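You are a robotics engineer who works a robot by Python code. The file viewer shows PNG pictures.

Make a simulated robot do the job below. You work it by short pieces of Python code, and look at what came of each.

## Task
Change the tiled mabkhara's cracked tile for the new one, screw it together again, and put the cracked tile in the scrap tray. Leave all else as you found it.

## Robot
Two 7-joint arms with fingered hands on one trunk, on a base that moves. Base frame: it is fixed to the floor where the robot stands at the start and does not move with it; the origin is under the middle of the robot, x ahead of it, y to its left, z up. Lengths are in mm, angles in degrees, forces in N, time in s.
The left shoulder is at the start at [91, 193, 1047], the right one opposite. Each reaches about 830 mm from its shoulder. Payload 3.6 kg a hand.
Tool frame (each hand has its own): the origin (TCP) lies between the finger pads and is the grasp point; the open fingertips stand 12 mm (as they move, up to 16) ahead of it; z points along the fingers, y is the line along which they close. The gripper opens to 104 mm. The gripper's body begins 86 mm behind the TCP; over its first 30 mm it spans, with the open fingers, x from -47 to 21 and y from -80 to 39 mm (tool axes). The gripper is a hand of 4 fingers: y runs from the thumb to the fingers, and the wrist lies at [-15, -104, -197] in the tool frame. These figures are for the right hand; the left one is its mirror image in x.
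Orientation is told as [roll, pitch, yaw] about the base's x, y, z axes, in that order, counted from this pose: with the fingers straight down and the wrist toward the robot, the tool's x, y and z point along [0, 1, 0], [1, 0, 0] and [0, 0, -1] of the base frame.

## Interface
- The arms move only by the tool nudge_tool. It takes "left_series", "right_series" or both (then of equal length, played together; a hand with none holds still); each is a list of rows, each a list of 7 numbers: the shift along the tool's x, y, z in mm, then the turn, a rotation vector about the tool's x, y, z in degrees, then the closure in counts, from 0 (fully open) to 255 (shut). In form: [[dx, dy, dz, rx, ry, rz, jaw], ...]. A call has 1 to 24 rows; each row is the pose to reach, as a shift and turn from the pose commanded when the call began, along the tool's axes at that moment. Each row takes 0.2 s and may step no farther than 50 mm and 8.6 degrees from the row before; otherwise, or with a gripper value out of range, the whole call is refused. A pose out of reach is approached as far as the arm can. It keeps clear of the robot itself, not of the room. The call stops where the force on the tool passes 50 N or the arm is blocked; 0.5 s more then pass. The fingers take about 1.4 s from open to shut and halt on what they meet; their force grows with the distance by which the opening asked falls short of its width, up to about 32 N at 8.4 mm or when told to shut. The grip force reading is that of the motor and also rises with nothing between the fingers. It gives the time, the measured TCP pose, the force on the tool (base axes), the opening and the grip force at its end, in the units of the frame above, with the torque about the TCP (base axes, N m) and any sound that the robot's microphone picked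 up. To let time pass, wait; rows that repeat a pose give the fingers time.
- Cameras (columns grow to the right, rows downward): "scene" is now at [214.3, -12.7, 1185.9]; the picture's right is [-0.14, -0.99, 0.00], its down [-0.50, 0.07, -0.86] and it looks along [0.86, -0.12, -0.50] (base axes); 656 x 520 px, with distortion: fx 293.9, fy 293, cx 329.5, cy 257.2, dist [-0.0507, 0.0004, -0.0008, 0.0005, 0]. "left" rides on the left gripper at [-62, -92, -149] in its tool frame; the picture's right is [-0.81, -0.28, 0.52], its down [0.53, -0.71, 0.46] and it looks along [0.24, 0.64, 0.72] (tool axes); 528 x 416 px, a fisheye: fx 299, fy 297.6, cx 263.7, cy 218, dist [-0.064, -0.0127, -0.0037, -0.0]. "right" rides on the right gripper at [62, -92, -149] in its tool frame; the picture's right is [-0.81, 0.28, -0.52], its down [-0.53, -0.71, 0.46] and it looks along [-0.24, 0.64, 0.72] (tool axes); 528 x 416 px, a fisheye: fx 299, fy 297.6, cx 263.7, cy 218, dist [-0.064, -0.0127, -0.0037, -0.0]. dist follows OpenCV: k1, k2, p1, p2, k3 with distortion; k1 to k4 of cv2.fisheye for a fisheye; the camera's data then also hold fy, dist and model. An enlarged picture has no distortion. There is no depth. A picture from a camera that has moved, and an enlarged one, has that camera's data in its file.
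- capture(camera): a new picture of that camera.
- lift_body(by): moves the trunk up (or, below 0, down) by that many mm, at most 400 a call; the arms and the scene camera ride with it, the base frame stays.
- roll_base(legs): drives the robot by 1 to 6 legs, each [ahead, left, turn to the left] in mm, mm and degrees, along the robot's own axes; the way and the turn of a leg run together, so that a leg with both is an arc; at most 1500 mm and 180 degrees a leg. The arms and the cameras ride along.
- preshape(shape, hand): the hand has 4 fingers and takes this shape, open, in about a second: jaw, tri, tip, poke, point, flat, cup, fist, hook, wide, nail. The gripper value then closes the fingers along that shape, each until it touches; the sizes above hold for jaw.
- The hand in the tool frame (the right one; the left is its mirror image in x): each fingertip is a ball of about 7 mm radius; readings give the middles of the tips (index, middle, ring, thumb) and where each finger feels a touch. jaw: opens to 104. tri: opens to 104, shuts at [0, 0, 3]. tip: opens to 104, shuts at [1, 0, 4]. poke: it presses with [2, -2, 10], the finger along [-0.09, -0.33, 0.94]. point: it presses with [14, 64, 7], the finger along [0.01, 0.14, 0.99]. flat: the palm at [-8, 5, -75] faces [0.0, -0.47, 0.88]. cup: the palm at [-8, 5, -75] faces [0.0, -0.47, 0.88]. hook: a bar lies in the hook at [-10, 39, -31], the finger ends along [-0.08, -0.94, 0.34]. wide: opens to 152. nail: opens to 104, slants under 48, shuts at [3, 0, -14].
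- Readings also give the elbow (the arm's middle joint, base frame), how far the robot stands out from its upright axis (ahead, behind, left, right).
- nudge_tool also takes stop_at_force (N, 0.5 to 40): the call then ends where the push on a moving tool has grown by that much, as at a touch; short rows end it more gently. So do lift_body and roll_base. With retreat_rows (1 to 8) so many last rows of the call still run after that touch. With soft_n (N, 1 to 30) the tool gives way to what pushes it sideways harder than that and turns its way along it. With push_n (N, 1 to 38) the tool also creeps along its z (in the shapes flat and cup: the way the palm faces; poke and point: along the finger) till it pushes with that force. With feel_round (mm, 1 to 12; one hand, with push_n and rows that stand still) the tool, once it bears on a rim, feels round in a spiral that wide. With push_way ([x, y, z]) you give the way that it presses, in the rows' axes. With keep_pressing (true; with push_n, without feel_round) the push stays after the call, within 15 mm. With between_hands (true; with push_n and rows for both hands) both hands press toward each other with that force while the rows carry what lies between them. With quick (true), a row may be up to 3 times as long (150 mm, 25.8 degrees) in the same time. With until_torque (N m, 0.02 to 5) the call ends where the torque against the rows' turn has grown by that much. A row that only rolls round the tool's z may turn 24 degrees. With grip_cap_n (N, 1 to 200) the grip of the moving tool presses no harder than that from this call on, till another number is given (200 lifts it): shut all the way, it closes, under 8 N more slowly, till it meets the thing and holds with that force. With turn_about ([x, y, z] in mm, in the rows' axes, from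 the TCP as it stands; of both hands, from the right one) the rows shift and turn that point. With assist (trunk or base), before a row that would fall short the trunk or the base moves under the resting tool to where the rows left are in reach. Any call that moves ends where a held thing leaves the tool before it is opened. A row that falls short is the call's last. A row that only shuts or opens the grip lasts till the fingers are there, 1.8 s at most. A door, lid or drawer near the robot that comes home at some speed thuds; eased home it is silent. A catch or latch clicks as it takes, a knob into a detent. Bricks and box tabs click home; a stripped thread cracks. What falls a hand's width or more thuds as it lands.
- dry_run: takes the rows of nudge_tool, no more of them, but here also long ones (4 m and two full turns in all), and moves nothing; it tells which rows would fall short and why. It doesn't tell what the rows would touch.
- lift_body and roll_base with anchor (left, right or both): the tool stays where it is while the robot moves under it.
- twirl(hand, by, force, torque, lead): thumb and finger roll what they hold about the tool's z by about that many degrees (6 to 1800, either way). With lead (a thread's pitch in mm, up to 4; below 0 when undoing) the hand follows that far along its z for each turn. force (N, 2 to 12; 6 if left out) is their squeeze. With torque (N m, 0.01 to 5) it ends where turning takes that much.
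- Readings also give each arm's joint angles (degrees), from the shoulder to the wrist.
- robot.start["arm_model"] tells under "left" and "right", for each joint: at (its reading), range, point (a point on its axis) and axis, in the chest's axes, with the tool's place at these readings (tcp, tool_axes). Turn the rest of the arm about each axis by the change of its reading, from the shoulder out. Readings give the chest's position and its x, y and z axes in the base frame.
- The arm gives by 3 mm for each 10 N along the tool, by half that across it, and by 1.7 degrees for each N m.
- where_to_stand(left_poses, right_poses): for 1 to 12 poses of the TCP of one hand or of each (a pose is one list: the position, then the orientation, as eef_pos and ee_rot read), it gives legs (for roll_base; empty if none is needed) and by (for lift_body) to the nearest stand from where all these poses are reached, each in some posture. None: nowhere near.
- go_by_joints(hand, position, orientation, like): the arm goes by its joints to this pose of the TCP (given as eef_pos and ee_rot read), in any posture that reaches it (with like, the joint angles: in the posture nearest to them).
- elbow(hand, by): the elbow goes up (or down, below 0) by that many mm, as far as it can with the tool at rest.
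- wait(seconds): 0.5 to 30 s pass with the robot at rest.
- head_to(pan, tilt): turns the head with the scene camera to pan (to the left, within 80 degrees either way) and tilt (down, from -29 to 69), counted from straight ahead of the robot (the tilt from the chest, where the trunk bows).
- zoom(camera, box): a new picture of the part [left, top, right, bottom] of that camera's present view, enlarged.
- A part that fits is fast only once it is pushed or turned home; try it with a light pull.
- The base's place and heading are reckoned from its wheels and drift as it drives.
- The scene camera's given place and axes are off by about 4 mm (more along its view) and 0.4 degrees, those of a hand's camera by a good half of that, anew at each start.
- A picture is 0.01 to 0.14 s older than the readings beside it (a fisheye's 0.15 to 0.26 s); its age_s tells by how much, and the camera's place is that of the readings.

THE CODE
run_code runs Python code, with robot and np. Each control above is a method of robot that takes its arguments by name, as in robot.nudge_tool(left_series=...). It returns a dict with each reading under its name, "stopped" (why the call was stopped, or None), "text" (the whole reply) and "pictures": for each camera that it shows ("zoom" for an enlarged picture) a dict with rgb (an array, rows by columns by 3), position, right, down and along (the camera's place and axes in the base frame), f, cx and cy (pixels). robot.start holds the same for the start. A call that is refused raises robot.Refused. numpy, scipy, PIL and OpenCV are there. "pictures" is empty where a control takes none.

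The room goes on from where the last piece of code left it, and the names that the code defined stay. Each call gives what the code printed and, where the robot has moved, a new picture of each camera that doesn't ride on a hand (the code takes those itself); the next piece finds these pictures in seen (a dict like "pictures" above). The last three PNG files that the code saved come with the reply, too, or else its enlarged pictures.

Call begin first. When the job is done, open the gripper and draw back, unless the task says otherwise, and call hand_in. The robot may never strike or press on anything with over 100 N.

Request:
begin()

```text
The code runs in /workdir/runs/start0.
clock: 0.0
left_eef_pos: [480.3, 175.5, 1036.7]
left_ee_rot: [0.0, 0.0, 0.0]
left_wrist_force: [-0.1, -0.1, -0.5]
left_moment: [-0.04, 0.01, -0.01]
left_gripper_width: 103.4
left_finger_force: 0.0
left_shape: jaw
left_fingertips: [[-5.6, 57.7, 1.7], [10.3, 58.4, 4.5], [27.9, 60.3, 0.1], [0.3, -59.7, 2.4]]
left_joint angles: [120.8, 46.8, -43.1, 122.6, 72.7, -115.2, 60.4]
left_elbow: [319.4, 406.8, 1049.0]
right_eef_pos: [417.0, -179.9, 1028.8]
right_ee_rot: [0.0, 0.0, 0.0]
right_wrist_force: [-0.4, 0.3, 0.2]
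right_moment: [0.03, 0.04, 0.02]
right_gripper_width: 103.5
right_finger_force: 0.0
right_shape: jaw
right_fingertips: [[6.3, 58.8, 2.0], [-10.1, 59.7, 4.3], [-28.0, 58.5, -0.2], [0.0, -59.7, 1.7]]
right_joint angles: [123.3, 53.9, -42.4, 135.0, 83.6, -115.2, 70.3]
right_elbow: [293.5, -432.9, 1060.5]
trunk travel left (down, up): [-275.0, 261.0]
robot x, y, heading: [0.4, -0.5, -0.1]
stands out: [555.0, 288.0, 482.0, 507.0]
chest position: [74.5, -0.0, 1058.7]
chest axes: [[0.8142, 0.0, -0.5806], [0.0, 1.0, 0.0], [0.5806, 0.0, 0.8142]]
head pan, tilt: [-8.0, 30.1]
at 0 s; pictures: scene
```

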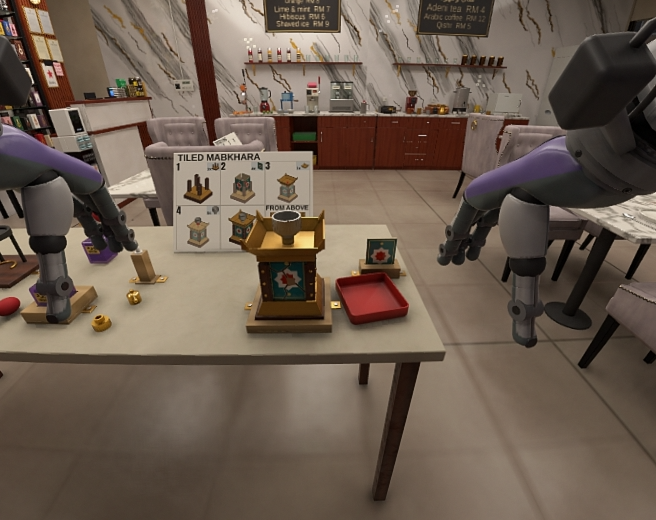

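```python
from PIL import Image
import numpy as np
def save(p,name):
    Image.fromarray(np.asarray(p['rgb']).astype(np.uint8)).save(name)
r=robot.zoom(camera='scene',box=[165,140,325,260]); save(r['pictures']['zoom'],'a.png')
print({k:v for k,v in r['pictures']['zoom'].items() if k!='rgb'}, r['pictures']['zoom']['rgb'].shape)
r=robot.zoom(camera='scene',box=[225,195,425,345]); save(r['pictures']['zoom'],'b.png')
r=robot.zoom(camera='scene',box=[0,215,190,350]); save(r['pictures']['zoom'],'c.png')
print(robot.start.keys())
print(robot.start['arm_model'])
```

```text
{'position': array([ 214.3,  -12.7, 1185.9]), 'right': array([-0.1398, -0.9902,  0.    ]), 'down': array([-0.4971,  0.0702, -0.8648]), 'along': array([ 0.8564, -0.1209, -0.502 ]), 'f': 1173.5, 'cx': 674.0, 'cy': 495.1, 'age_s': 0.035} (521, 656, 3)
dict_keys(['stopped', 'text', 'clock', 'left_eef_pos', 'left_ee_rot', 'left_wrist_force', 'left_moment', 'left_gripper_width', 'left_finger_force', 'left_shape', 'left_fingertips', 'left_joint angles', 'left_elbow', 'right_eef_pos', 'right_ee_rot', 'right_wrist_force', 'right_moment', 'right_gripper_width', 'right_finger_force', 'right_shape', 'right_fingertips', 'right_joint angles', 'right_elbow', 'trunk travel left (down, up)', 'robot x, y, heading', 'stands out', 'chest position', 'chest axes', 'head pan, tilt', 'pictures', 'arm_model'])
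{'left': {'at': [120.75, 46.8, -43.12, 122.64, 72.72, -115.17, 60.43], 'range': [[-66.0, 170.0], [-23.0, 147.0], [-147.0, 147.0], [2.0, 144.0], [-164.0, 164.0], [-115.0, 115.0], [-172.0, 172.0]], 'point': [[20.0, 124.6, 0.0], [20.0, 192.6, 0.0], [75.1, 260.8, 32.8], [205.1, 406.4, 134.9], [195.5, 344.4, 208.5], [142.4, 190.2, 317.0], [194.9, 190.2, 300.4]], 'axis': [[0.0, -1.0, 0.0], [-0.5113, 0.0, 0.8594], [-0.5883, -0.729, -0.35], [0.8068, -0.4997, -0.3153], [0.271, 0.7871, -0.554], [-0.2617, -0.4936, -0.8294], [-0.9536, -0.0001, 0.301]], 'slides': [False, False, False, False, False, False, False], 'tcp': [341.9, 175.3, 217.0], 'tool_axes': [[-0.0001, 1.0, -0.0001], [0.8143, 0.0002, 0.5805], [0.5805, 0.0, -0.8143]]}, 'right': {'at': [123.34, 53.86, -42.41, 134.98, 83.56, -115.16, 70.32], 'range': [[-66.0, 170.0], [-23.0, 147.0], [-147.0, 147.0], [2.0, 144.0], [-164.0, 164.0], [-115.0, 115.0], [-172.0, 172.0]], 'point': [[20.0, -124.6, 0.0], [20.0, -192.6, 0.0], [66.1, -268.2, 30.3], [175.2, -433.0, 127.8], [157.5, -362.9, 192.0], [96.1, -196.0, 274.1], [148.5, -196.0, 257.5]], 'axis': [[0.0, -1.0, 0.0], [0.5496, 0.0, -0.8354], [0.4928, -0.8075, 0.3241], [-0.8688, -0.4355, 0.2357], [-0.3135, 0.8522, 0.4189], [0.2835, -0.337, 0.8978], [0.9536, -0.0001, -0.3012]], 'slides': [False, False, False, False, False, False, False], 'tcp': [295.6, -181.0, 174.0], 'tool_axes': [[0.0002, 1.0, 0.0002], [0.8144, -0.0003, 0.5803], [0.5803, 0.0001, -0.8144]]}}
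at 0 s; pictures: a.png, b.png, c.png
```

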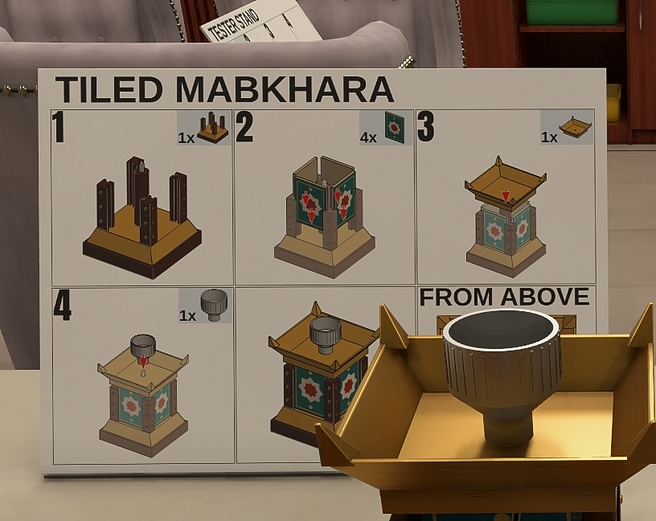

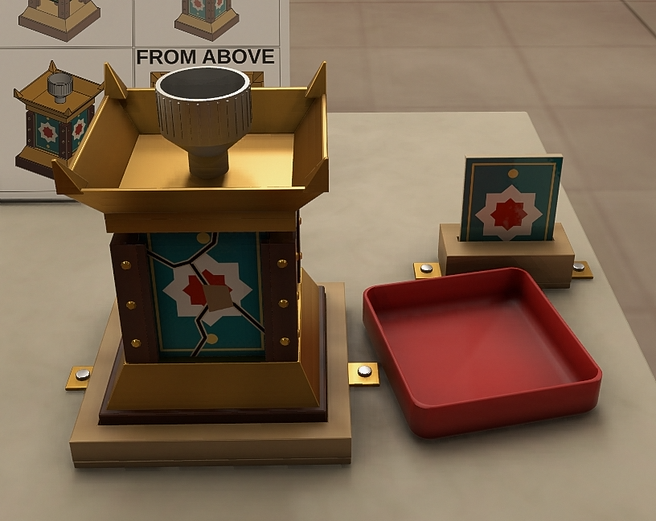

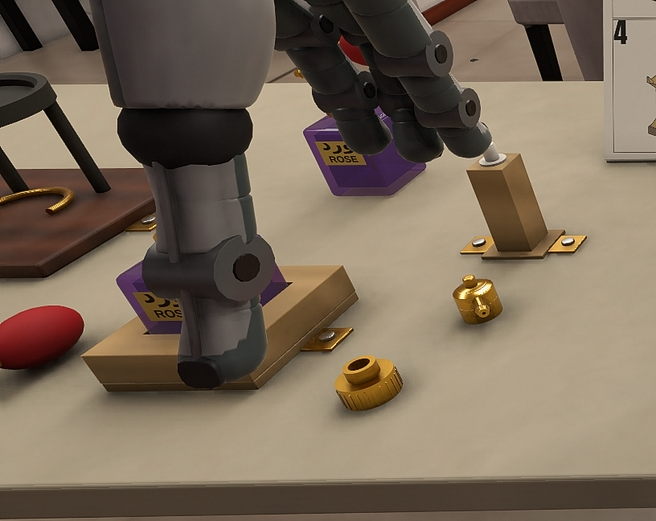

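```python
def Z(cam,box,name):
    r=robot.zoom(camera=cam,box=box); p=r['pictures']['zoom']; save(p,name); return p
Z('scene',[172,160,272,240],'a.png')
Z('scene',[215,160,315,240],'b.png')
pl=robot.capture(camera='left')['pictures']['left']; pr=robot.capture(camera='right')['pictures']['right']
Image.fromarray(np.hstack([pl['rgb'],pr['rgb']])).save('c.png')
print({k:v for k,v in pl.items() if k!='rgb'})
print({k:v for k,v in robot.start['pictures']['scene'].items() if k!='rgb'})
```

```text
{'position': array([ 386.8,  113.9, 1185.7]), 'right': array([-0.2751, -0.8104, -0.5175]), 'down': array([-0.7131,  0.533 , -0.4554]), 'along': array([ 0.6448,  0.2437, -0.7245]), 'f': 299.0, 'cx': 263.7, 'cy': 218.0, 'fy': 297.6, 'dist': array([-0.064 , -0.0127, -0.0037, -0.    ]), 'model': 'fisheye', 'age_s': 0.199}
{'position': array([ 214.3,  -12.7, 1185.9]), 'right': array([-0.1398, -0.9902,  0.    ]), 'down': array([-0.4971,  0.0702, -0.8648]), 'along': array([ 0.8564, -0.1209, -0.502 ]), 'f': 293.9, 'cx': 329.5, 'cy': 257.2, 'fy': 293.0, 'dist': array([-0.0507,  0.0004, -0.0008,  0.0005,  0.    ]), 'model': 'radial', 'age_s': 0.035}
at 0 s; pictures: a.png, b.png, c.png
```

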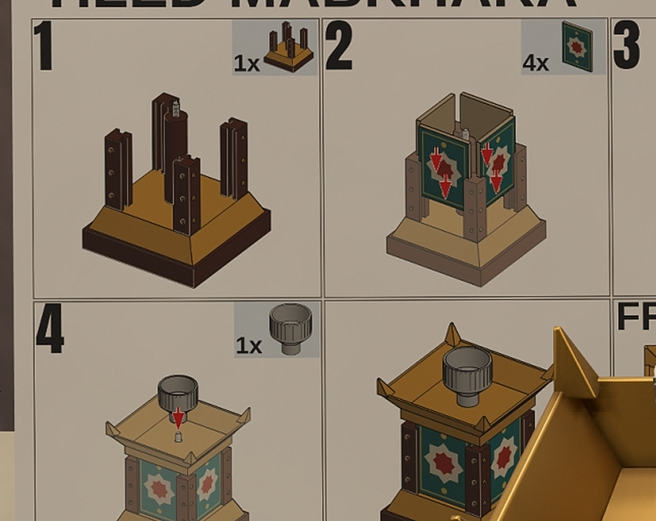

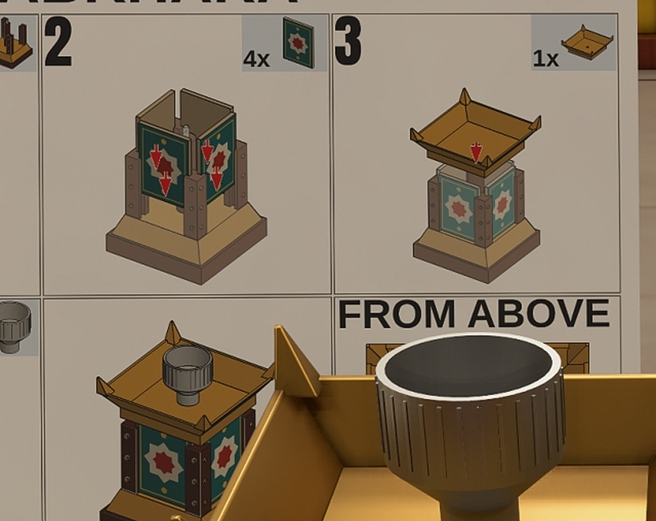

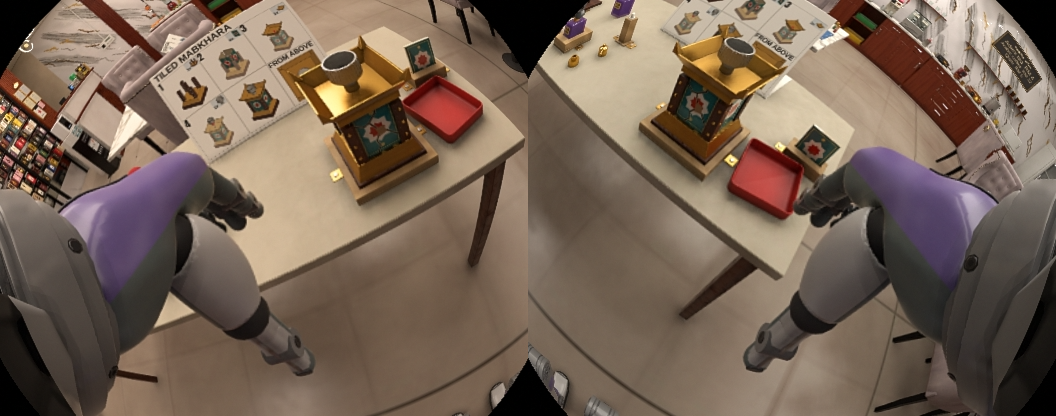

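```python
import cv2
from scipy.spatial.transform import Rotation as Rot
def ray(p,u,v):
    if 'dist' in p and p.get('model')=='fisheye':
        K=np.array([[p['f'],0,p['cx']],[0,p['fy'],p['cy']],[0,0,1.]])
        x,y=cv2.fisheye.undistortPoints(np.array([[[u,v]]],float),K,np.array(p['dist'],float))[0,0]
    elif 'dist' in p:
        K=np.array([[p['f'],0,p['cx']],[0,p['fy'],p['cy']],[0,0,1.]])
        x,y=cv2.undistortPoints(np.array([[[u,v]]],float),K,np.array(p['dist'],float))[0,0]
    else:
        x,y=(u-p['cx'])/p['f'],(v-p['cy'])/p['f']
    d=x*np.array(p['right'])+y*np.array(p['down'])+np.array(p['along'])
    return np.array(p['position'],float),d/np.linalg.norm(d)
def proj(p,X):
    X=np.atleast_2d(np.array(X,float))-np.array(p['position'])
    c=np.stack([X@p['right'],X@p['down'],X@p['along']],1)
    if 'dist' in p:
        K=np.array([[p['f'],0,p['cx']],[0,p['fy'],p['cy']],[0,0,1.]])
        if p.get('model')=='fisheye':
            o=cv2.fisheye.projectPoints(c[:,None,:],np.zeros(3),np.zeros(3),K,np.array(p['dist'],float))[0][:,0]
        else:
            o=cv2.projectPoints(c,np.zeros(3),np.zeros(3),K,np.array(p['dist'],float))[0][:,0]
    else:
        o=np.stack([c[:,0]/c[:,2]*p['f']+p['cx'],c[:,1]/c[:,2]*p['f']+p['cy']],1)
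    return o.squeeze()
def tri(*obs):
    A=np.zeros((3,3));b=np.zeros(3);rs=[]
    for p,u,v in obs:
        o,d=ray(p,u,v);M=np.eye(3)-np.outer(d,d);A+=M;b+=M@o;rs.append((o,d))
    X=np.linalg.solve(A,b)
    return X.round(1),[round(float(np.linalg.norm(np.cross(X-o,d))),1) for o,d in rs]
def onz(p,u,v,z):
    o,d=ray(p,u,v);return (o+d*(z-o[2])/d[2]).round(1)
def onx(p,u,v,x):
    o,d=ray(p,u,v);return (o+d*(x-o[0])/d[0]).round(1)
S0=Z('scene',[225,195,425,345],'a.png')
L0=Z('left',[280,20,500,210],'b.png')
R0=Z('right',[100,20,330,230],'c.png')
```

```text
at 0 s; pictures: a.png, b.png, c.png
```

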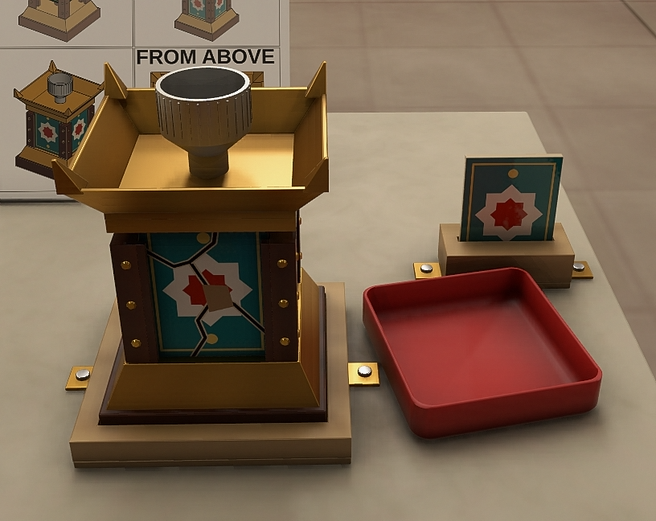

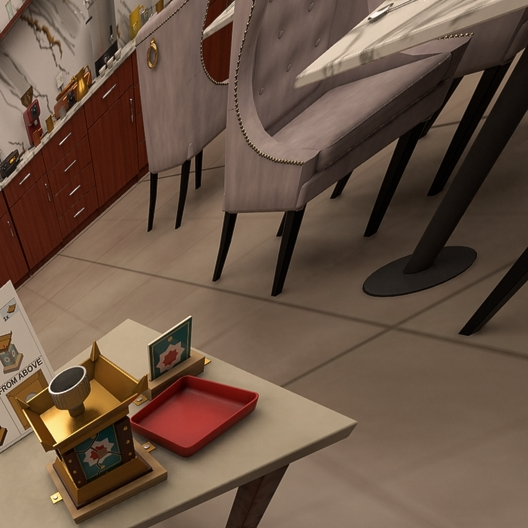

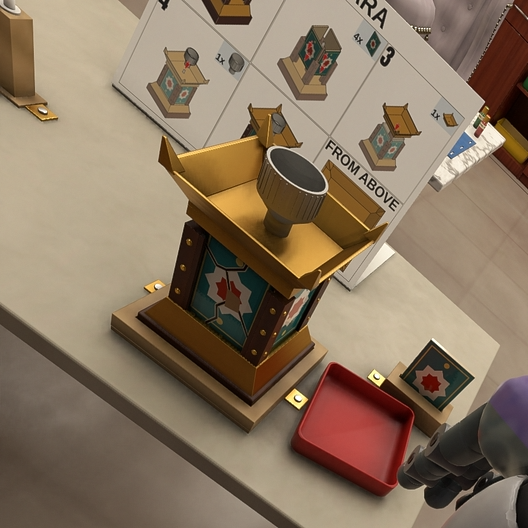

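```python
print('cup top',tri((S0,202,83),(L0,68,380),(R0,297,169)))
print('left screw',tri((S0,82,374),(L0,56,497),(R0,156,286)))
print('right screw',tri((S0,364,371),(R0,298,398)))
print('plinth top FL',tri((S0,71,438),(L0,75,516),(R0,111,315)))
print('plinth top FR',tri((S0,351,437),(L0,167,470),(R0,249,418)))
print('new tile TL',tri((S0,465,156),(L0,148,345),(R0,432,340)))
print('new tile TR',tri((S0,563,156),(L0,191,317),(R0,474,377)))
print('horn FL',tri((S0,53,157),(R0,163,136)))
print('horn FR',tri((S0,327,158),(R0,319,270)))
print('horn BR',tri((S0,325,61),(R0,387,224),(L0,95,341)))
print('horn BL',tri((S0,107,63),(R0,270,113)))
print('holder screw L',tri((S0,426,268),(R0,377,376)))
```

```text
cup top (array([748.5,  -4.6, 971.7]), [0.8, 1.2, 1.2])
left screw (array([757.3,  93.2, 758.3]), [2.6, 1.5, 1.5])
right screw (array([ 754. , -103.3,  740.5]), [1.8, 1.8])
plinth top FL (array([671.8,  87.5, 777.1]), [4.0, 4.0, 1.4])
plinth top FR (array([652.4, -77.6, 777.8]), [4.8, 2.9, 3.3])
new tile TL (array([ 870.2, -202.4,  851.2]), [1.1, 1.2, 0.5])
new tile TR (array([ 858.6, -276. ,  852.2]), [3.1, 1.2, 2.3])
horn FL (array([696.2,  78.1, 953.4]), [1.1, 1.1])
horn FR (array([673.5, -68.4, 955.7]), [0.8, 0.8])
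horn BR (array([817.8, -85.3, 954.5]), [0.8, 0.6, 0.3])
horn BL (array([840.1,  60.2, 953.7]), [0.6, 0.6])
holder screw L (array([ 877.8, -176.4,  743.9]), [2.0, 2.0])
at 0 s; pictures: none, as the robot has not moved
```

```python
s=robot.start['pictures']['scene']
for uv in [(0,352),(200,352),(444,351),(384,226),(174,252),(313,252),(100,325),(134,298),(148,280)]:
    print(uv,onz(s,*uv,745))
print('leg',onz(s,380,500,0))
print('tray',[onz(S0,*uv,772) for uv in [(364,290),(525,268),(602,375),(420,410)]])
print(robot.where_to_stand(left_poses=[[750,-5,960,0,0,0],[750,-5,1060,0,0,0],[720,200,790,0,0,0],[760,70,940,0,0,-90]],right_poses=[[750,-5,960,0,0,0],[865,-240,840,0,0,-9],[865,-240,950,0,0,-9],[700,0,900,0,0,-9],[700,0,1020,0,0,-9],[730,-190,800,0,0,0]])['text'])
r=robot.head_to(pan=0,tilt=69); print(r['text'])
```

```text
(0, 352) [678.7 595.7 745. ]
(200, 352) [637.6 181.2 745. ]
(444, 351) [ 574.7 -288.1  745. ]
(384, 226) [1164.9 -348.8  745. ]
(174, 252) [1066.3  358.7  745. ]
(313, 252) [1005.3  -73.   745. ]
(100, 325) [741.9 421.5 745. ]
(134, 298) [834.6 385.5 745. ]
(148, 280) [913.  380.8 745. ]
leg [ 595.7 -237.8    0. ]
tray [array([ 809.2, -112.9,  772. ]), array([ 821.7, -244.3,  772. ]), array([ 687.1, -255.7,  772. ]), array([ 670.1, -127. ,  772. ])]
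legs: [[225.0, 0.0, 0.0]]
by: 0.0
clock: 1.4
left_eef_pos: [480.3, 175.5, 1036.7]
left_ee_rot: [0.0, 0.0, 0.0]
left_wrist_force: [-0.4, -0.5, 0.6]
left_moment: [0.01, 0.0, 0.01]
left_gripper_width: 103.4
left_finger_force: 0.0
left_shape: jaw
left_fingertips: [[-5.6, 57.7, 1.7], [10.3, 58.4, 4.5], [27.9, 60.3, 0.1], [0.3, -59.7, 2.4]]
left_joint angles: [120.8, 46.8, -43.1, 122.6, 72.7, -115.2, 60.4]
left_elbow: [319.4, 406.8, 1049.0]
right_eef_pos: [417.0, -179.9, 1028.8]
right_ee_rot: [0.0, 0.0, 0.0]
right_wrist_force: [1.2, 0.4, -0.1]
right_moment: [0.0, 0.0, 0.01]
right_gripper_width: 103.5
right_finger_force: 0.1
right_shape: jaw
right_fingertips: [[6.3, 58.8, 2.0], [-10.1, 59.7, 4.3], [-28.0, 58.5, -0.2], [0.0, -59.7, 1.7]]
right_joint angles: [123.3, 53.9, -42.4, 135.0, 83.6, -115.2, 70.3]
right_elbow: [293.5, -432.9, 1060.5]
trunk travel left (down, up): [-275.0, 261.0]
robot x, y, heading: [0.4, -0.5, -0.1]
stands out: [555.0, 288.0, 482.0, 507.0]
chest position: [74.5, -0.0, 1058.7]
chest axes: [[0.8142, 0.0, -0.5806], [0.0, 1.0, 0.0], [0.5806, 0.0, 0.8142]]
head pan, tilt: [-0.1, 68.8]
at 1 s; pictures: scene
```

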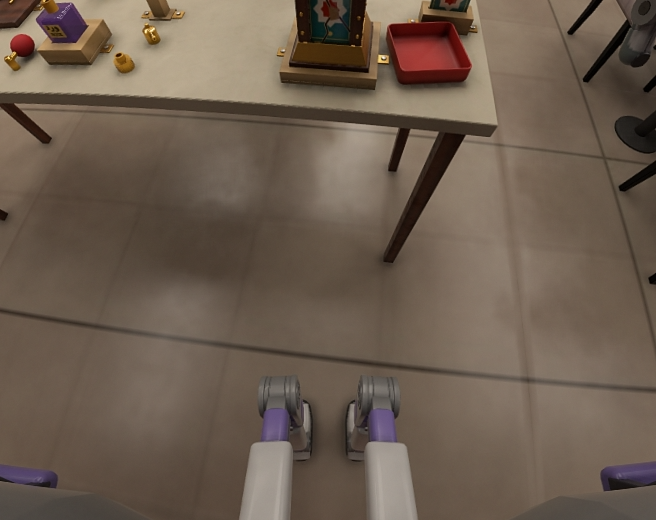

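```python
def brief(r,h=('left','right')):
    print('stopped:',r['stopped'],'t',r.get('clock'))
    for k in h:
        print(' ',k,'pos',r[k+'_eef_pos'],'rot',r[k+'_ee_rot'],'F',r[k+'_wrist_force'],'M',r[k+'_moment'],'w',r[k+'_gripper_width'],'gf',r[k+'_finger_force'],'q',r[k+'_joint angles'])
r=robot.lift_body(by=100); brief(r); print(r['chest position'],r['chest axes'])
r=robot.roll_base(legs=[[225,0,0]]); print(r['text'])
r=robot.head_to(pan=-5,tilt=45)
```

```text
stopped: None t 3.2
  left pos [479.3, 175.2, 1135.5] rot [0.0, 0.3, 0.0] F [-0.5, 0.0, 0.1] M [-0.04, -0.03, 0.02] w 103.4 gf 0.1 q [114.9, 45.0, -42.9, 118.9, 70.3, -115.1, 57.4]
  right pos [416.6, -181.6, 1128.1] rot [-0.1, 0.1, 0.0] F [-0.2, -0.2, 0.1] M [0.01, 0.01, -0.01] w 103.5 gf 0.1 q [117.3, 52.5, -42.9, 131.7, 81.0, -115.1, 67.4]
[58.0, -0.3, 1152.0] [[0.8659, 0.0, -0.5002], [0.0, 1.0, 0.0], [0.5002, 0.0, 0.8659]]
clock: 5.5
left_eef_pos: [704.9, 173.9, 1136.8]
left_ee_rot: [0.0, 0.1, -0.2]
left_wrist_force: [0.6, 0.1, -0.5]
left_moment: [-0.03, -0.01, -0.02]
left_gripper_width: 103.4
left_finger_force: 0.0
left_shape: jaw
left_fingertips: [[-5.6, 57.7, 1.7], [10.3, 58.4, 4.5], [27.9, 60.3, 0.1], [0.3, -59.7, 2.4]]
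left_joint angles: [115.0, 44.9, -42.9, 118.9, 70.3, -115.1, 57.5]
left_elbow: [536.0, 395.2, 1143.2]
right_eef_pos: [643.1, -183.4, 1128.1]
right_ee_rot: [-0.1, 0.1, -0.1]
right_wrist_force: [0.2, -0.3, -0.4]
right_moment: [-0.01, 0.0, -0.02]
right_gripper_width: 103.5
right_finger_force: 0.1
right_shape: jaw
right_fingertips: [[6.3, 58.8, 2.0], [-10.1, 59.7, 4.3], [-28.0, 58.5, -0.2], [0.0, -59.7, 1.7]]
right_joint angles: [117.5, 52.4, -42.8, 131.6, 81.0, -115.1, 67.4]
right_elbow: [509.4, -428.2, 1154.5]
trunk travel left (down, up): [-376.0, 160.0]
robot x, y, heading: [228.0, 1.4, -0.1]
stands out: [555.0, 266.0, 475.0, 502.0]
chest position: [283.6, -1.6, 1152.6]
chest axes: [[0.8662, -0.0016, -0.4997], [0.0019, 1.0, 0.0], [0.4997, -0.0009, 0.8662]]
head pan, tilt: [-0.1, 68.8]
at 7 s; pictures: scene
```

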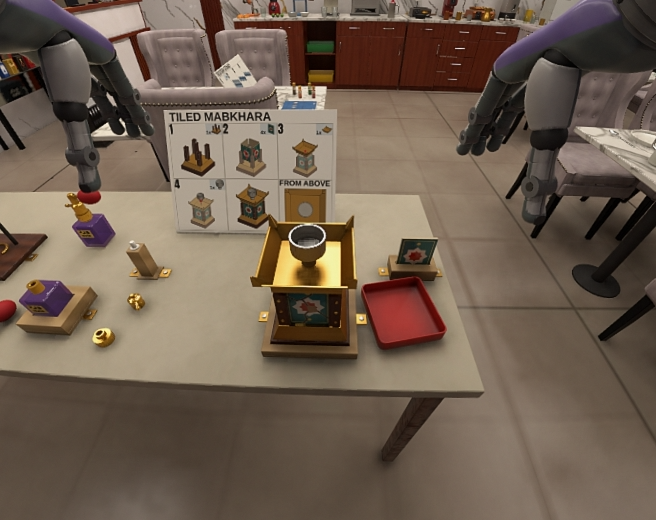

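```python
def cap(cam): return robot.capture(camera=cam)['pictures'][cam]
def view(cam,X,half,name=None,N=640,up=(0,0,1)):
    p=cap(cam); X=np.array(X,float); o=np.array(p['position'])
    a=X-o; D=np.linalg.norm(a); a/=D
    r=np.cross(a,np.array(up,float))
    if np.linalg.norm(r)<0.15: r=np.cross(a,[1,0,0])
    r/=np.linalg.norm(r); d=np.cross(a,r)
    cs=np.array([X+sx*half*r+sy*half*d for sx in(-1,0,1) for sy in(-1,0,1)])
    uv=proj(p,cs); H,W=p['rgb'].shape[:2]
    box=[int(max(0,uv[:,0].min())),int(max(0,uv[:,1].min())),int(min(W,uv[:,0].max()+1)),int(min(H,uv[:,1].max()+1))]
    z=robot.zoom(camera=cam,box=box)['pictures']['zoom']
    f=N/2*D/half
    U,V=np.meshgrid(np.arange(N),np.arange(N))
    c=(N-1)/2
    dirs=((U-c)/f)[...,None]*r+((V-c)/f)[...,None]*d+a
    zz=dirs@z['along']
    mx=(dirs@z['right'])/zz*z['f']+z['cx']; my=(dirs@z['down'])/zz*z['f']+z['cy']
    img=cv2.remap(np.asarray(z['rgb']).astype(np.uint8),mx.astype(np.float32),my.astype(np.float32),cv2.INTER_CUBIC)
    q=dict(rgb=img,position=np.array(z['position']),right=r,down=d,along=a,f=f,cx=c,cy=c)
    if name: save(q,name)
    return q
S1=view('scene',[750,-5,880],150,'a.png')
L1=view('left',[750,-5,880],150,'b.png')
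R1=view('right',[750,-5,880],150,'c.png')
```

```text
at 7 s; pictures: a.png, b.png, c.png
```

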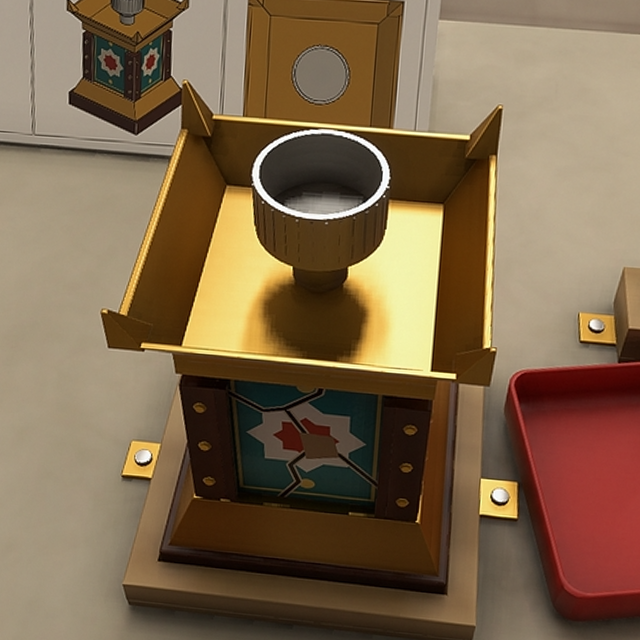

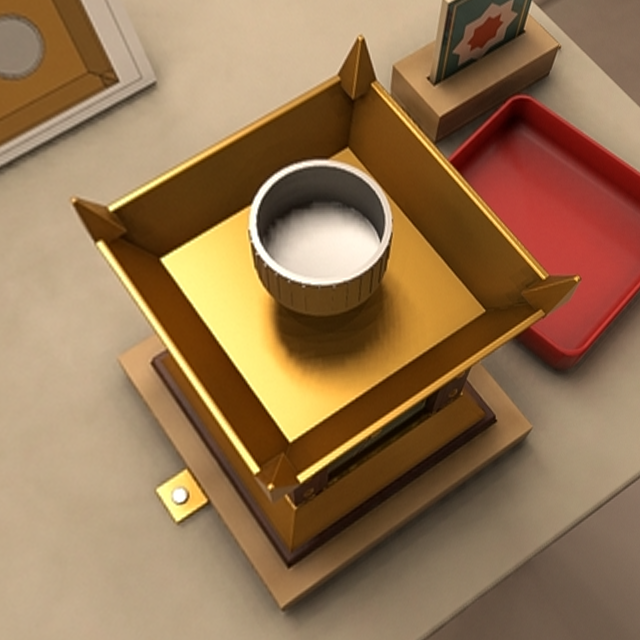

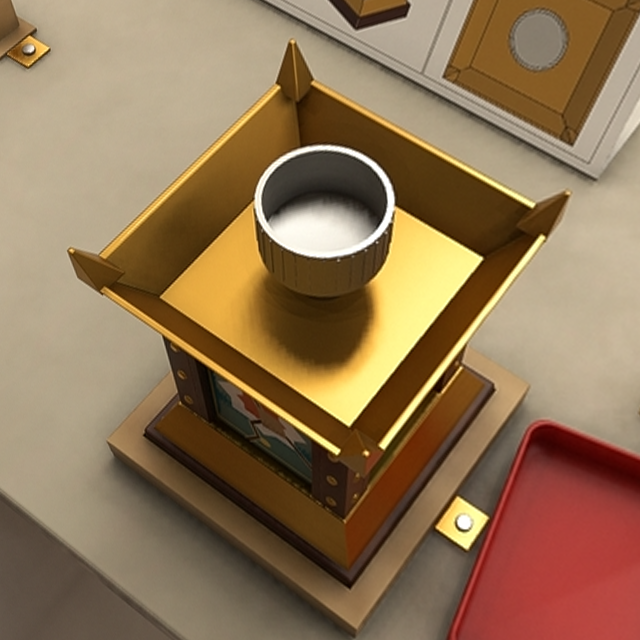

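```python
def T(name,*obs):
    X,e=tri(*obs); print(name,X,e); return X
cup=T('cup top',(S1,321,174),(L1,320,221),(R1,324,202))
T('cup top LR',(L1,320,221),(R1,324,202))
hFL=T('horn FL',(S1,103,310),(L1,271,489),(R1,69,249))
hFR=T('horn FR',(S1,494,349),(L1,579,279),(R1,366,453))
hBR=T('horn BR',(S1,500,105),(L1,361,36),(R1,570,191))
hBL=T('horn BL',(S1,186,79),(L1,73,199),(R1,293,39))
T('floor BL',(S1,226,185),(L1,161,259))
T('floor BR',(S1,444,204),(L1,347,148),(R1,484,258))
T('floor FL',(L1,289,443),(R1,161,297))
T('floor FR',(L1,485,310),(R1,349,424))
T('screw L',(S1,143,456),(L1,180,495))
T('screw R',(S1,499,495),(R1,463,522))
T('plinth FL',(S1,123,584),(L1,282,606),(R1,108,441))
T('plinth FR',(S1,475,626),(L1,532,427),(R1,355,627))
for u,v in [(251,174),(391,174)]: print(onz(S1,u,v,cup[2]))
for u,v in [(249,221),(392,221)]: print(onz(L1,u,v,cup[2]))
S2=view('scene',[810,-210,790],130,'a.png')
L2=view('left',[810,-210,790],130,'b.png')
R2=view('right',[810,-210,790],130,'c.png')
```

```text
cup top [751.4  -6.  968.9] [0.8, 0.5, 0.7]
cup top LR [751.2  -6.2 970.1] [0.2, 0.2]
horn FL [687.3  74.3 956.7] [2.3, 1.6, 2.1]
horn FR [671.8 -69.8 955.2] [1.9, 0.8, 2.2]
horn BR [815.3 -86.  956. ] [1.1, 0.1, 1.1]
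horn BL [830.8  57.3 957. ] [0.7, 1.1, 1.3]
floor BL [805.7  39.6 914.8] [1.0, 1.0]
floor BR [797.1 -62.9 912.1] [1.4, 0.2, 1.5]
floor FL [706.4  50.  914.8] [1.2, 1.2]
floor FR [694.9 -50.5 917.8] [0.5, 0.5]
screw L [760.4  92.  753.7] [2.7, 2.7]
screw R [ 743.5 -103.2  743.8] [2.5, 2.5]
plinth FL [675.1  89.3 769. ] [4.3, 3.3, 2.8]
plinth FR [656.1 -81.7 768.2] [4.3, 3.0, 3.9]
[750.1  23.  968.9]
[750.7 -34.2 968.9]
[769.3  14.  968.9]
[733.3 -27.3 968.9]
at 7 s; pictures: a.png, b.png, c.png
```

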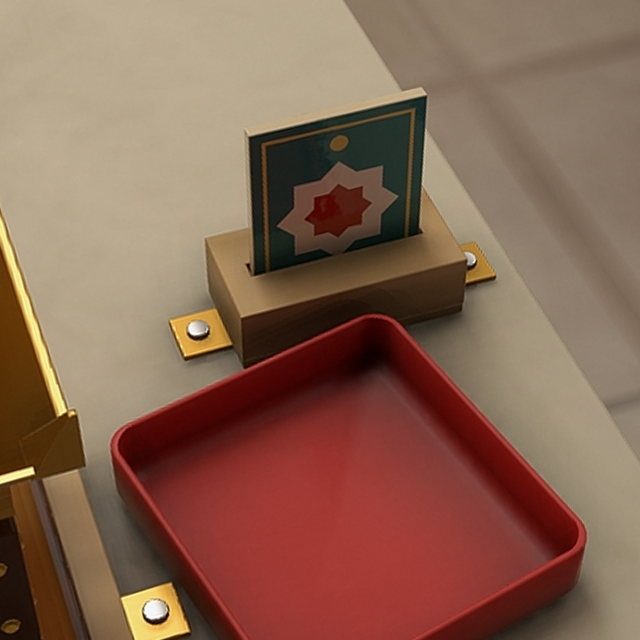

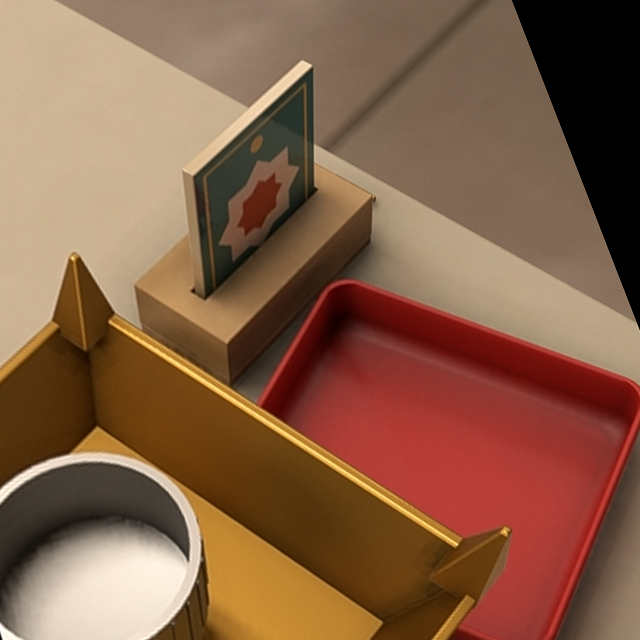

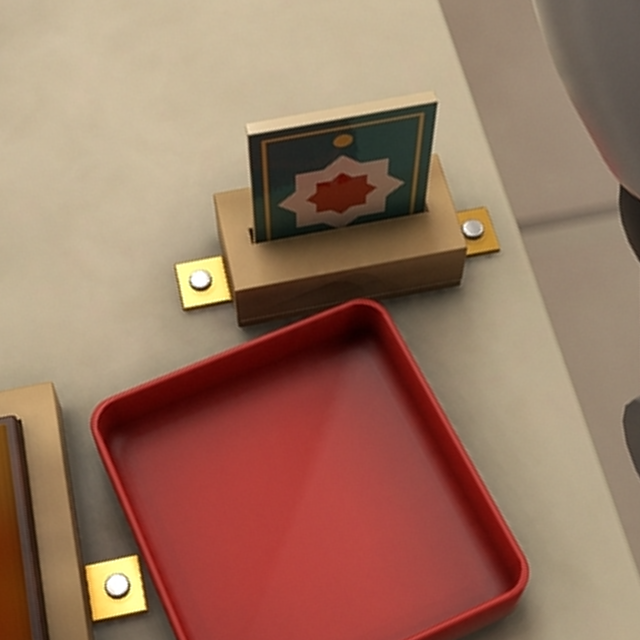

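```python
R0m=np.array([[0,1,0],[1,0,0],[0,0,-1.]]).T
def Rof(rpy): return Rot.from_euler('xyz',rpy,degrees=True).as_matrix()@R0m
def rpyof(R): return Rot.from_matrix(R@R0m.T).as_euler('xyz',degrees=True)
r=robot.capture(camera='left'); print(r.keys())
T('rim F-left',(S1,141,346),(L1,300,479),(R1,103,288))
T('rim F-right',(S1,457,377),(L1,544,314),(R1,338,452))
T('rim B-left',(S1,214,117),(L1,108,211),(R1,313,82))
T('rim B-right',(S1,470,138),(L1,340,74),(R1,535,206))
T('tile top front L',(S2,249,137),(L2,192,177),(R2,250,135))
T('tile top front R',(S2,427,95),(L2,313,66),(R2,437,102))
T('tile top back L',(S2,245,129),(L2,183,171),(R2,247,124))
T('tile top back R',(S2,421,88),(L2,303,61),(R2,434,92))
T('holder top FL',(S2,242,318),(L2,229,346),(R2,234,290))
T('holder top FR',(S2,467,252),(L2,374,198),(R2,466,248))
T('holder bot FL',(S2,245,366),(R2,239,327))
T('holder screw',(S2,198,328),(R2,201,279))
r=robot.preshape(shape='tip',hand='left'); print(r['text'])
```

```text
dict_keys(['stopped', 'text', 'taken', 'pictures'])
rim F-left [687.   62.  937.3] [2.9, 2.0, 2.4]
rim F-right [673.6 -57.8 936.6] [2.2, 0.8, 2.6]
rim B-left [829.5  46.  936.4] [0.5, 1.0, 1.3]
rim B-right [815.8 -74.5 937.4] [1.7, 1.1, 1.3]
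tile top front L [ 861.4 -202.   852.1] [2.6, 1.2, 2.3]
tile top front R [ 852.2 -276.3  853.3] [3.7, 1.8, 3.4]
tile top back L [ 865.9 -202.3  852.9] [2.7, 1.0, 2.4]
tile top back R [ 857.3 -276.8  853.2] [3.4, 1.8, 3.1]
holder top FL [ 838.3 -185.   779.2] [3.4, 1.1, 3.4]
holder top FR [ 826.3 -285.1  781.6] [3.8, 1.1, 3.3]
holder bot FL [ 838.6 -185.2  747.1] [3.0, 3.0]
holder screw [ 867.3 -176.1  748.1] [2.7, 2.7]
clock: 7.7
left_eef_pos: [706.3, 173.7, 1137.2]
left_ee_rot: [0.0, 0.1, -0.2]
left_wrist_force: [-0.9, 0.6, -0.2]
left_moment: [-0.02, -0.01, 0.0]
left_gripper_width: 101.7
left_finger_force: 0.0
left_shape: tip
left_fingertips: [[-0.4, 56.1, 3.5], [9.2, -3.9, -42.8], [25.0, -6.1, -49.5], [0.3, -59.7, 2.4]]
left_joint angles: [115.0, 44.9, -42.9, 118.9, 70.3, -115.2, 57.5]
left_elbow: [539.2, 398.4, 1147.0]
right_eef_pos: [642.6, -183.2, 1128.6]
right_ee_rot: [-0.1, 0.1, -0.1]
right_wrist_force: [-0.2, -0.2, 0.2]
right_moment: [0.03, 0.01, 0.0]
right_gripper_width: 103.5
right_finger_force: 0.0
right_shape: jaw
right_fingertips: [[6.3, 58.8, 2.0], [-10.1, 59.7, 4.3], [-28.0, 58.5, -0.2], [0.0, -59.7, 1.7]]
right_joint angles: [117.5, 52.4, -42.8, 131.6, 81.0, -115.2, 67.4]
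right_elbow: [509.4, -428.2, 1154.5]
trunk travel left (down, up): [-376.0, 160.0]
robot x, y, heading: [228.2, 1.4, -0.1]
stands out: [545.0, 266.0, 475.0, 502.0]
chest position: [284.6, -1.1, 1152.5]
chest axes: [[0.866, -0.0016, -0.5], [0.0019, 1.0, 0.0], [0.5, -0.0009, 0.866]]
head pan, tilt: [-5.1, 45.0]
at 8 s; pictures: scene
```

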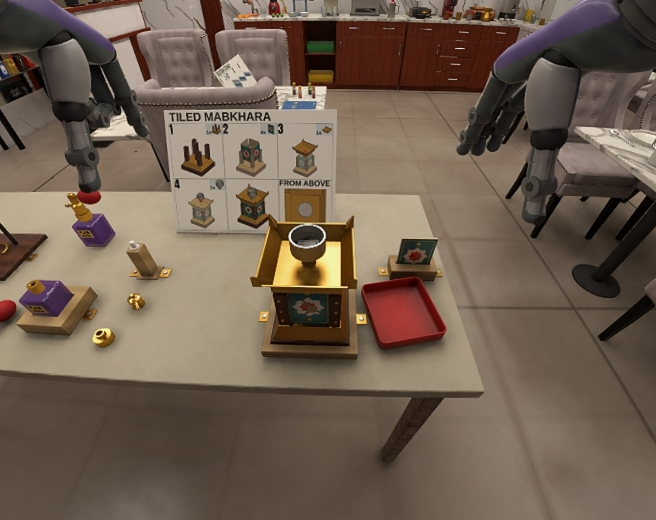

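```python
ST={}
JAW={'left':0,'right':0}
def upd(r):
    if 'left_eef_pos' in r: ST.update({k:v for k,v in r.items() if k!='pictures'})
    return r
upd(r)
def pose(h): return np.array(ST[h+'_eef_pos'],float),Rof(ST[h+'_ee_rot'])
def rows_to(h,pos=None,rpy=None,R=None,jaw=None,step=25,astep=5,n=None,hold=1):
    p,Rc=pose(h)
    pos=p if pos is None else np.array(pos,float)
    if R is None: R=Rc if rpy is None else Rof(rpy)
    d=Rc.T@(pos-p); rv=np.degrees(Rot.from_matrix(Rc.T@R).as_rotvec())
    if n is None: n=int(max(1,np.ceil(np.linalg.norm(d)/step),np.ceil(np.linalg.norm(rv)/astep)))
    n=min(n,24-hold)
    j=JAW[h] if jaw is None else jaw
    rows=[[*(d*k/n),*(rv*k/n),j] for k in range(1,n+1)]
    rows+= [rows[-1]]*hold
    return [[float(x) for x in row] for row in rows]
def goto(h,pos=None,rpy=None,R=None,jaw=None,step=25,astep=5,n=None,hold=1,quiet=False,**kw):
    rows=rows_to(h,pos,rpy,R,jaw,step,astep,n,hold)
    r=upd(robot.nudge_tool(**{h+'_series':rows},**kw))
    if jaw is not None: JAW[h]=jaw
    if not quiet or r['stopped']: brief(r,(h,)); extra(r)
    return r
def extra(r):
    for l in r['text'].split('\n'):
        k=l.split(':')[0]
        if not any(k.endswith(s) for s in ['clock','eef_pos','ee_rot','wrist_force','_moment','gripper_width','finger_force','_shape','fingertips','joint angles','elbow','(down, up)','heading','stands out','chest position','chest axes','pan, tilt']): print('   *',l)
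def rel(h,d=(0,0,0),rv=(0,0,0),jaw=None,n=None,step=25,hold=1,quiet=False,**kw):
    # d, rv in base axes, relative to the commanded pose
    p,Rc=pose(h); d=Rc.T@np.array(d,float); rv=Rc.T@np.array(rv,float)
    if n is None: n=int(max(1,np.ceil(np.linalg.norm(d)/step),np.ceil(np.linalg.norm(rv)/5)))
    n=min(n,24-hold)
    j=JAW[h] if jaw is None else jaw
    rows=[[float(x) for x in [*(d*k/n),*(rv*k/n),j]] for k in range(1,n+1)]; rows+=[rows[-1]]*hold
    r=upd(robot.nudge_tool(**{h+'_series':rows},**kw))
    if jaw is not None: JAW[h]=jaw
    if not quiet or r['stopped']: brief(r,(h,)); extra(r)
    return r
def dry(h,pos,rpy):
    print(robot.dry_run(**{h+'_series':rows_to(h,pos,rpy)})['text'])
dry('left',[751,-6,1040],[0,0,-36])
dry('left',[751,-6,958],[0,0,-36])
dry('left',[760,200,790],[0,0,-36])
dry('left',[760,200,790],[0,0,-6])
dry('right',[860,-240,845],[0,0,-7])
dry('right',[705,0,895],[0,0,-7])
dry('right',[705,0,1000],[0,0,-7])
r=goto('left',[751,-6,1050],[0,0,-36])
S3=view('scene',[750,-5,980],130,'a.png')
L3=view('left',[750,-5,960],130,'b.png')
R3=view('right',[750,-5,980],130,'c.png')
```

```text
every row is in reach
left fingertips at the last pose, as now bent (base frame): [[796.0, -39.0, 1036.0], [754.0, 3.0, 1082.0], [761.0, 17.0, 1089.0], [703.0, 28.0, 1037.0]]
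every row is in reach
left fingertips at the last pose, as now bent (base frame): [[796.0, -39.0, 954.0], [754.0, 3.0, 1000.0], [761.0, 17.0, 1007.0], [703.0, 28.0, 955.0]]
every row is in reach
left fingertips at the last pose, as now bent (base frame): [[805.0, 167.0, 786.0], [763.0, 209.0, 832.0], [770.0, 223.0, 839.0], [712.0, 234.0, 787.0]]
every row is in reach
left fingertips at the last pose, as now bent (base frame): [[815.0, 194.0, 786.0], [758.0, 209.0, 832.0], [756.0, 225.0, 839.0], [701.0, 206.0, 787.0]]
every row is in reach
right fingertips at the last pose, as now bent (base frame): [[919.0, -241.0, 842.0], [918.0, -258.0, 841.0], [916.0, -274.0, 845.0], [802.0, -232.0, 843.0]]
every row is in reach
right fingertips at the last pose, as now bent (base frame): [[763.0, -1.0, 892.0], [762.0, -18.0, 891.0], [760.0, -35.0, 895.0], [647.0, 8.0, 893.0]]
every row is in reach
right fingertips at the last pose, as now bent (base frame): [[763.0, -1.0, 997.0], [762.0, -18.0, 996.0], [760.0, -35.0, 1000.0], [647.0, 7.0, 998.0]]
stopped: None t 10.2
  left pos [750.3, -5.3, 1049.7] rot [-0.2, 0.0, -36.1] F [1.8, 0.1, -0.5] M [-0.05, 0.05, 0.0] w 101.7 gf 0.1 q [112.7, 27.7, -61.1, 106.3, 67.3, -86.8, 36.3]
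   * left joints allow a turn about the tool's z of: [120.0, -160.0]
at 10 s; pictures: scene, a.png, b.png, c.png
```

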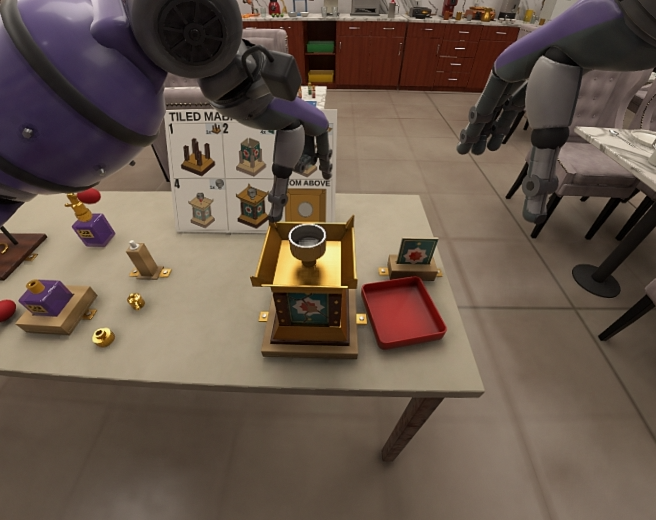

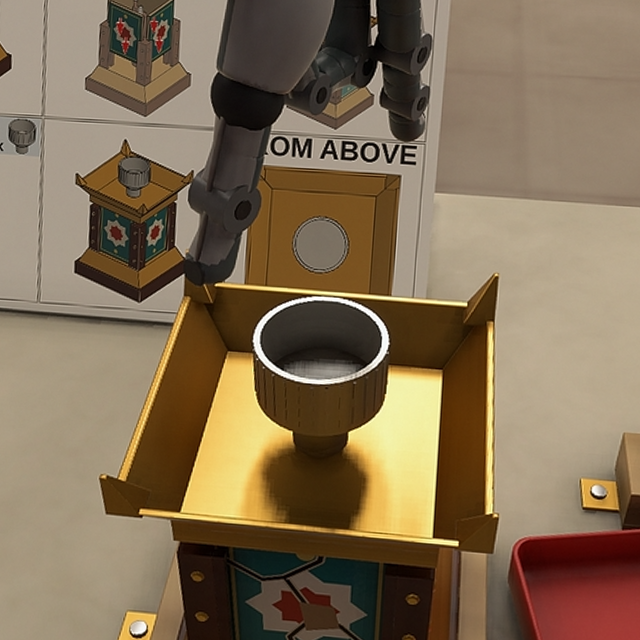

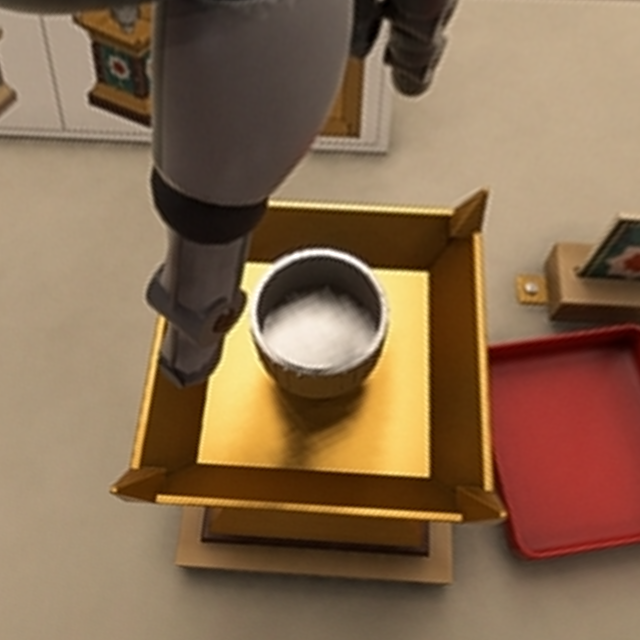

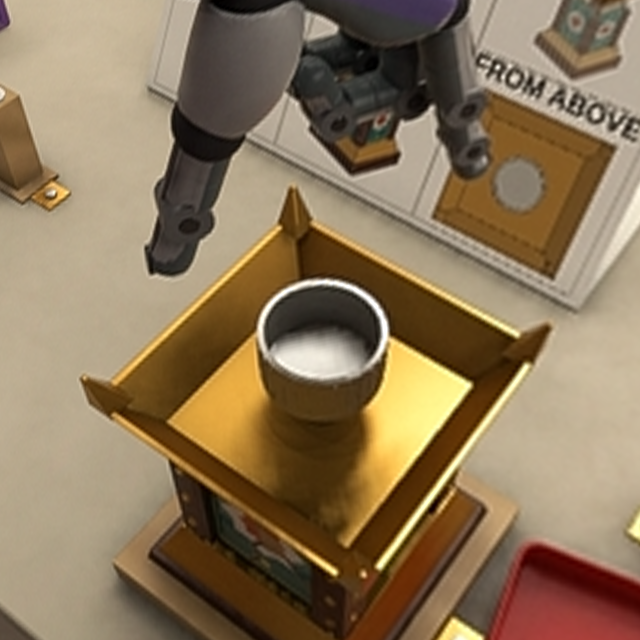

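```python
T('cup',(L3,320,310),(R3,323,331))
T('cup',(L3,320,310),(L1,320,221))
r=goto('left',[751,-6,990],[0,0,-36],jaw=40)
r=goto('left',[751,-6,961.5],[0,0,-36],stop_at_force=4)
print(ST['left_fingertips'])
S3=view('scene',[750,-5,960],90,'a.png')
L3=view('left',[750,-5,960],70,'b.png')
R3=view('right',[750,-5,960],90,'c.png')
```

```text
cup [750.1  -5.6 971.2] [1.2, 1.2]
cup [749.4  -5.2 971.8] [0.7, 0.7]
stopped: None t 11.5
  left pos [752.7, -7.7, 989.6] rot [0.1, -0.1, -36.0] F [-0.1, -0.2, 0.4] M [-0.01, -0.01, -0.02] w 88.6 gf 0.1 q [105.7, 29.2, -64.3, 108.8, 60.6, -82.0, 36.9]
   * left joints allow a turn about the tool's z of: [130.0, -170.0]
stopped: None t 13.2
  left pos [750.7, -6.4, 961.2] rot [0.1, -0.1, -36.0] F [0.4, -0.1, -0.4] M [-0.04, 0.01, 0.02] w 86.7 gf 0.1 q [102.4, 30.2, -65.6, 110.1, 57.5, -79.7, 37.2]
   * left joints allow a turn about the tool's z of: [170.0, -170.0]
[[-0.8, 49.7, 4.3], [8.9, -3.8, -47.5], [24.7, -6.7, -55.5], [-0.1, -52.4, 2.9]]
at 13 s; pictures: scene, a.png, b.png, c.png
```

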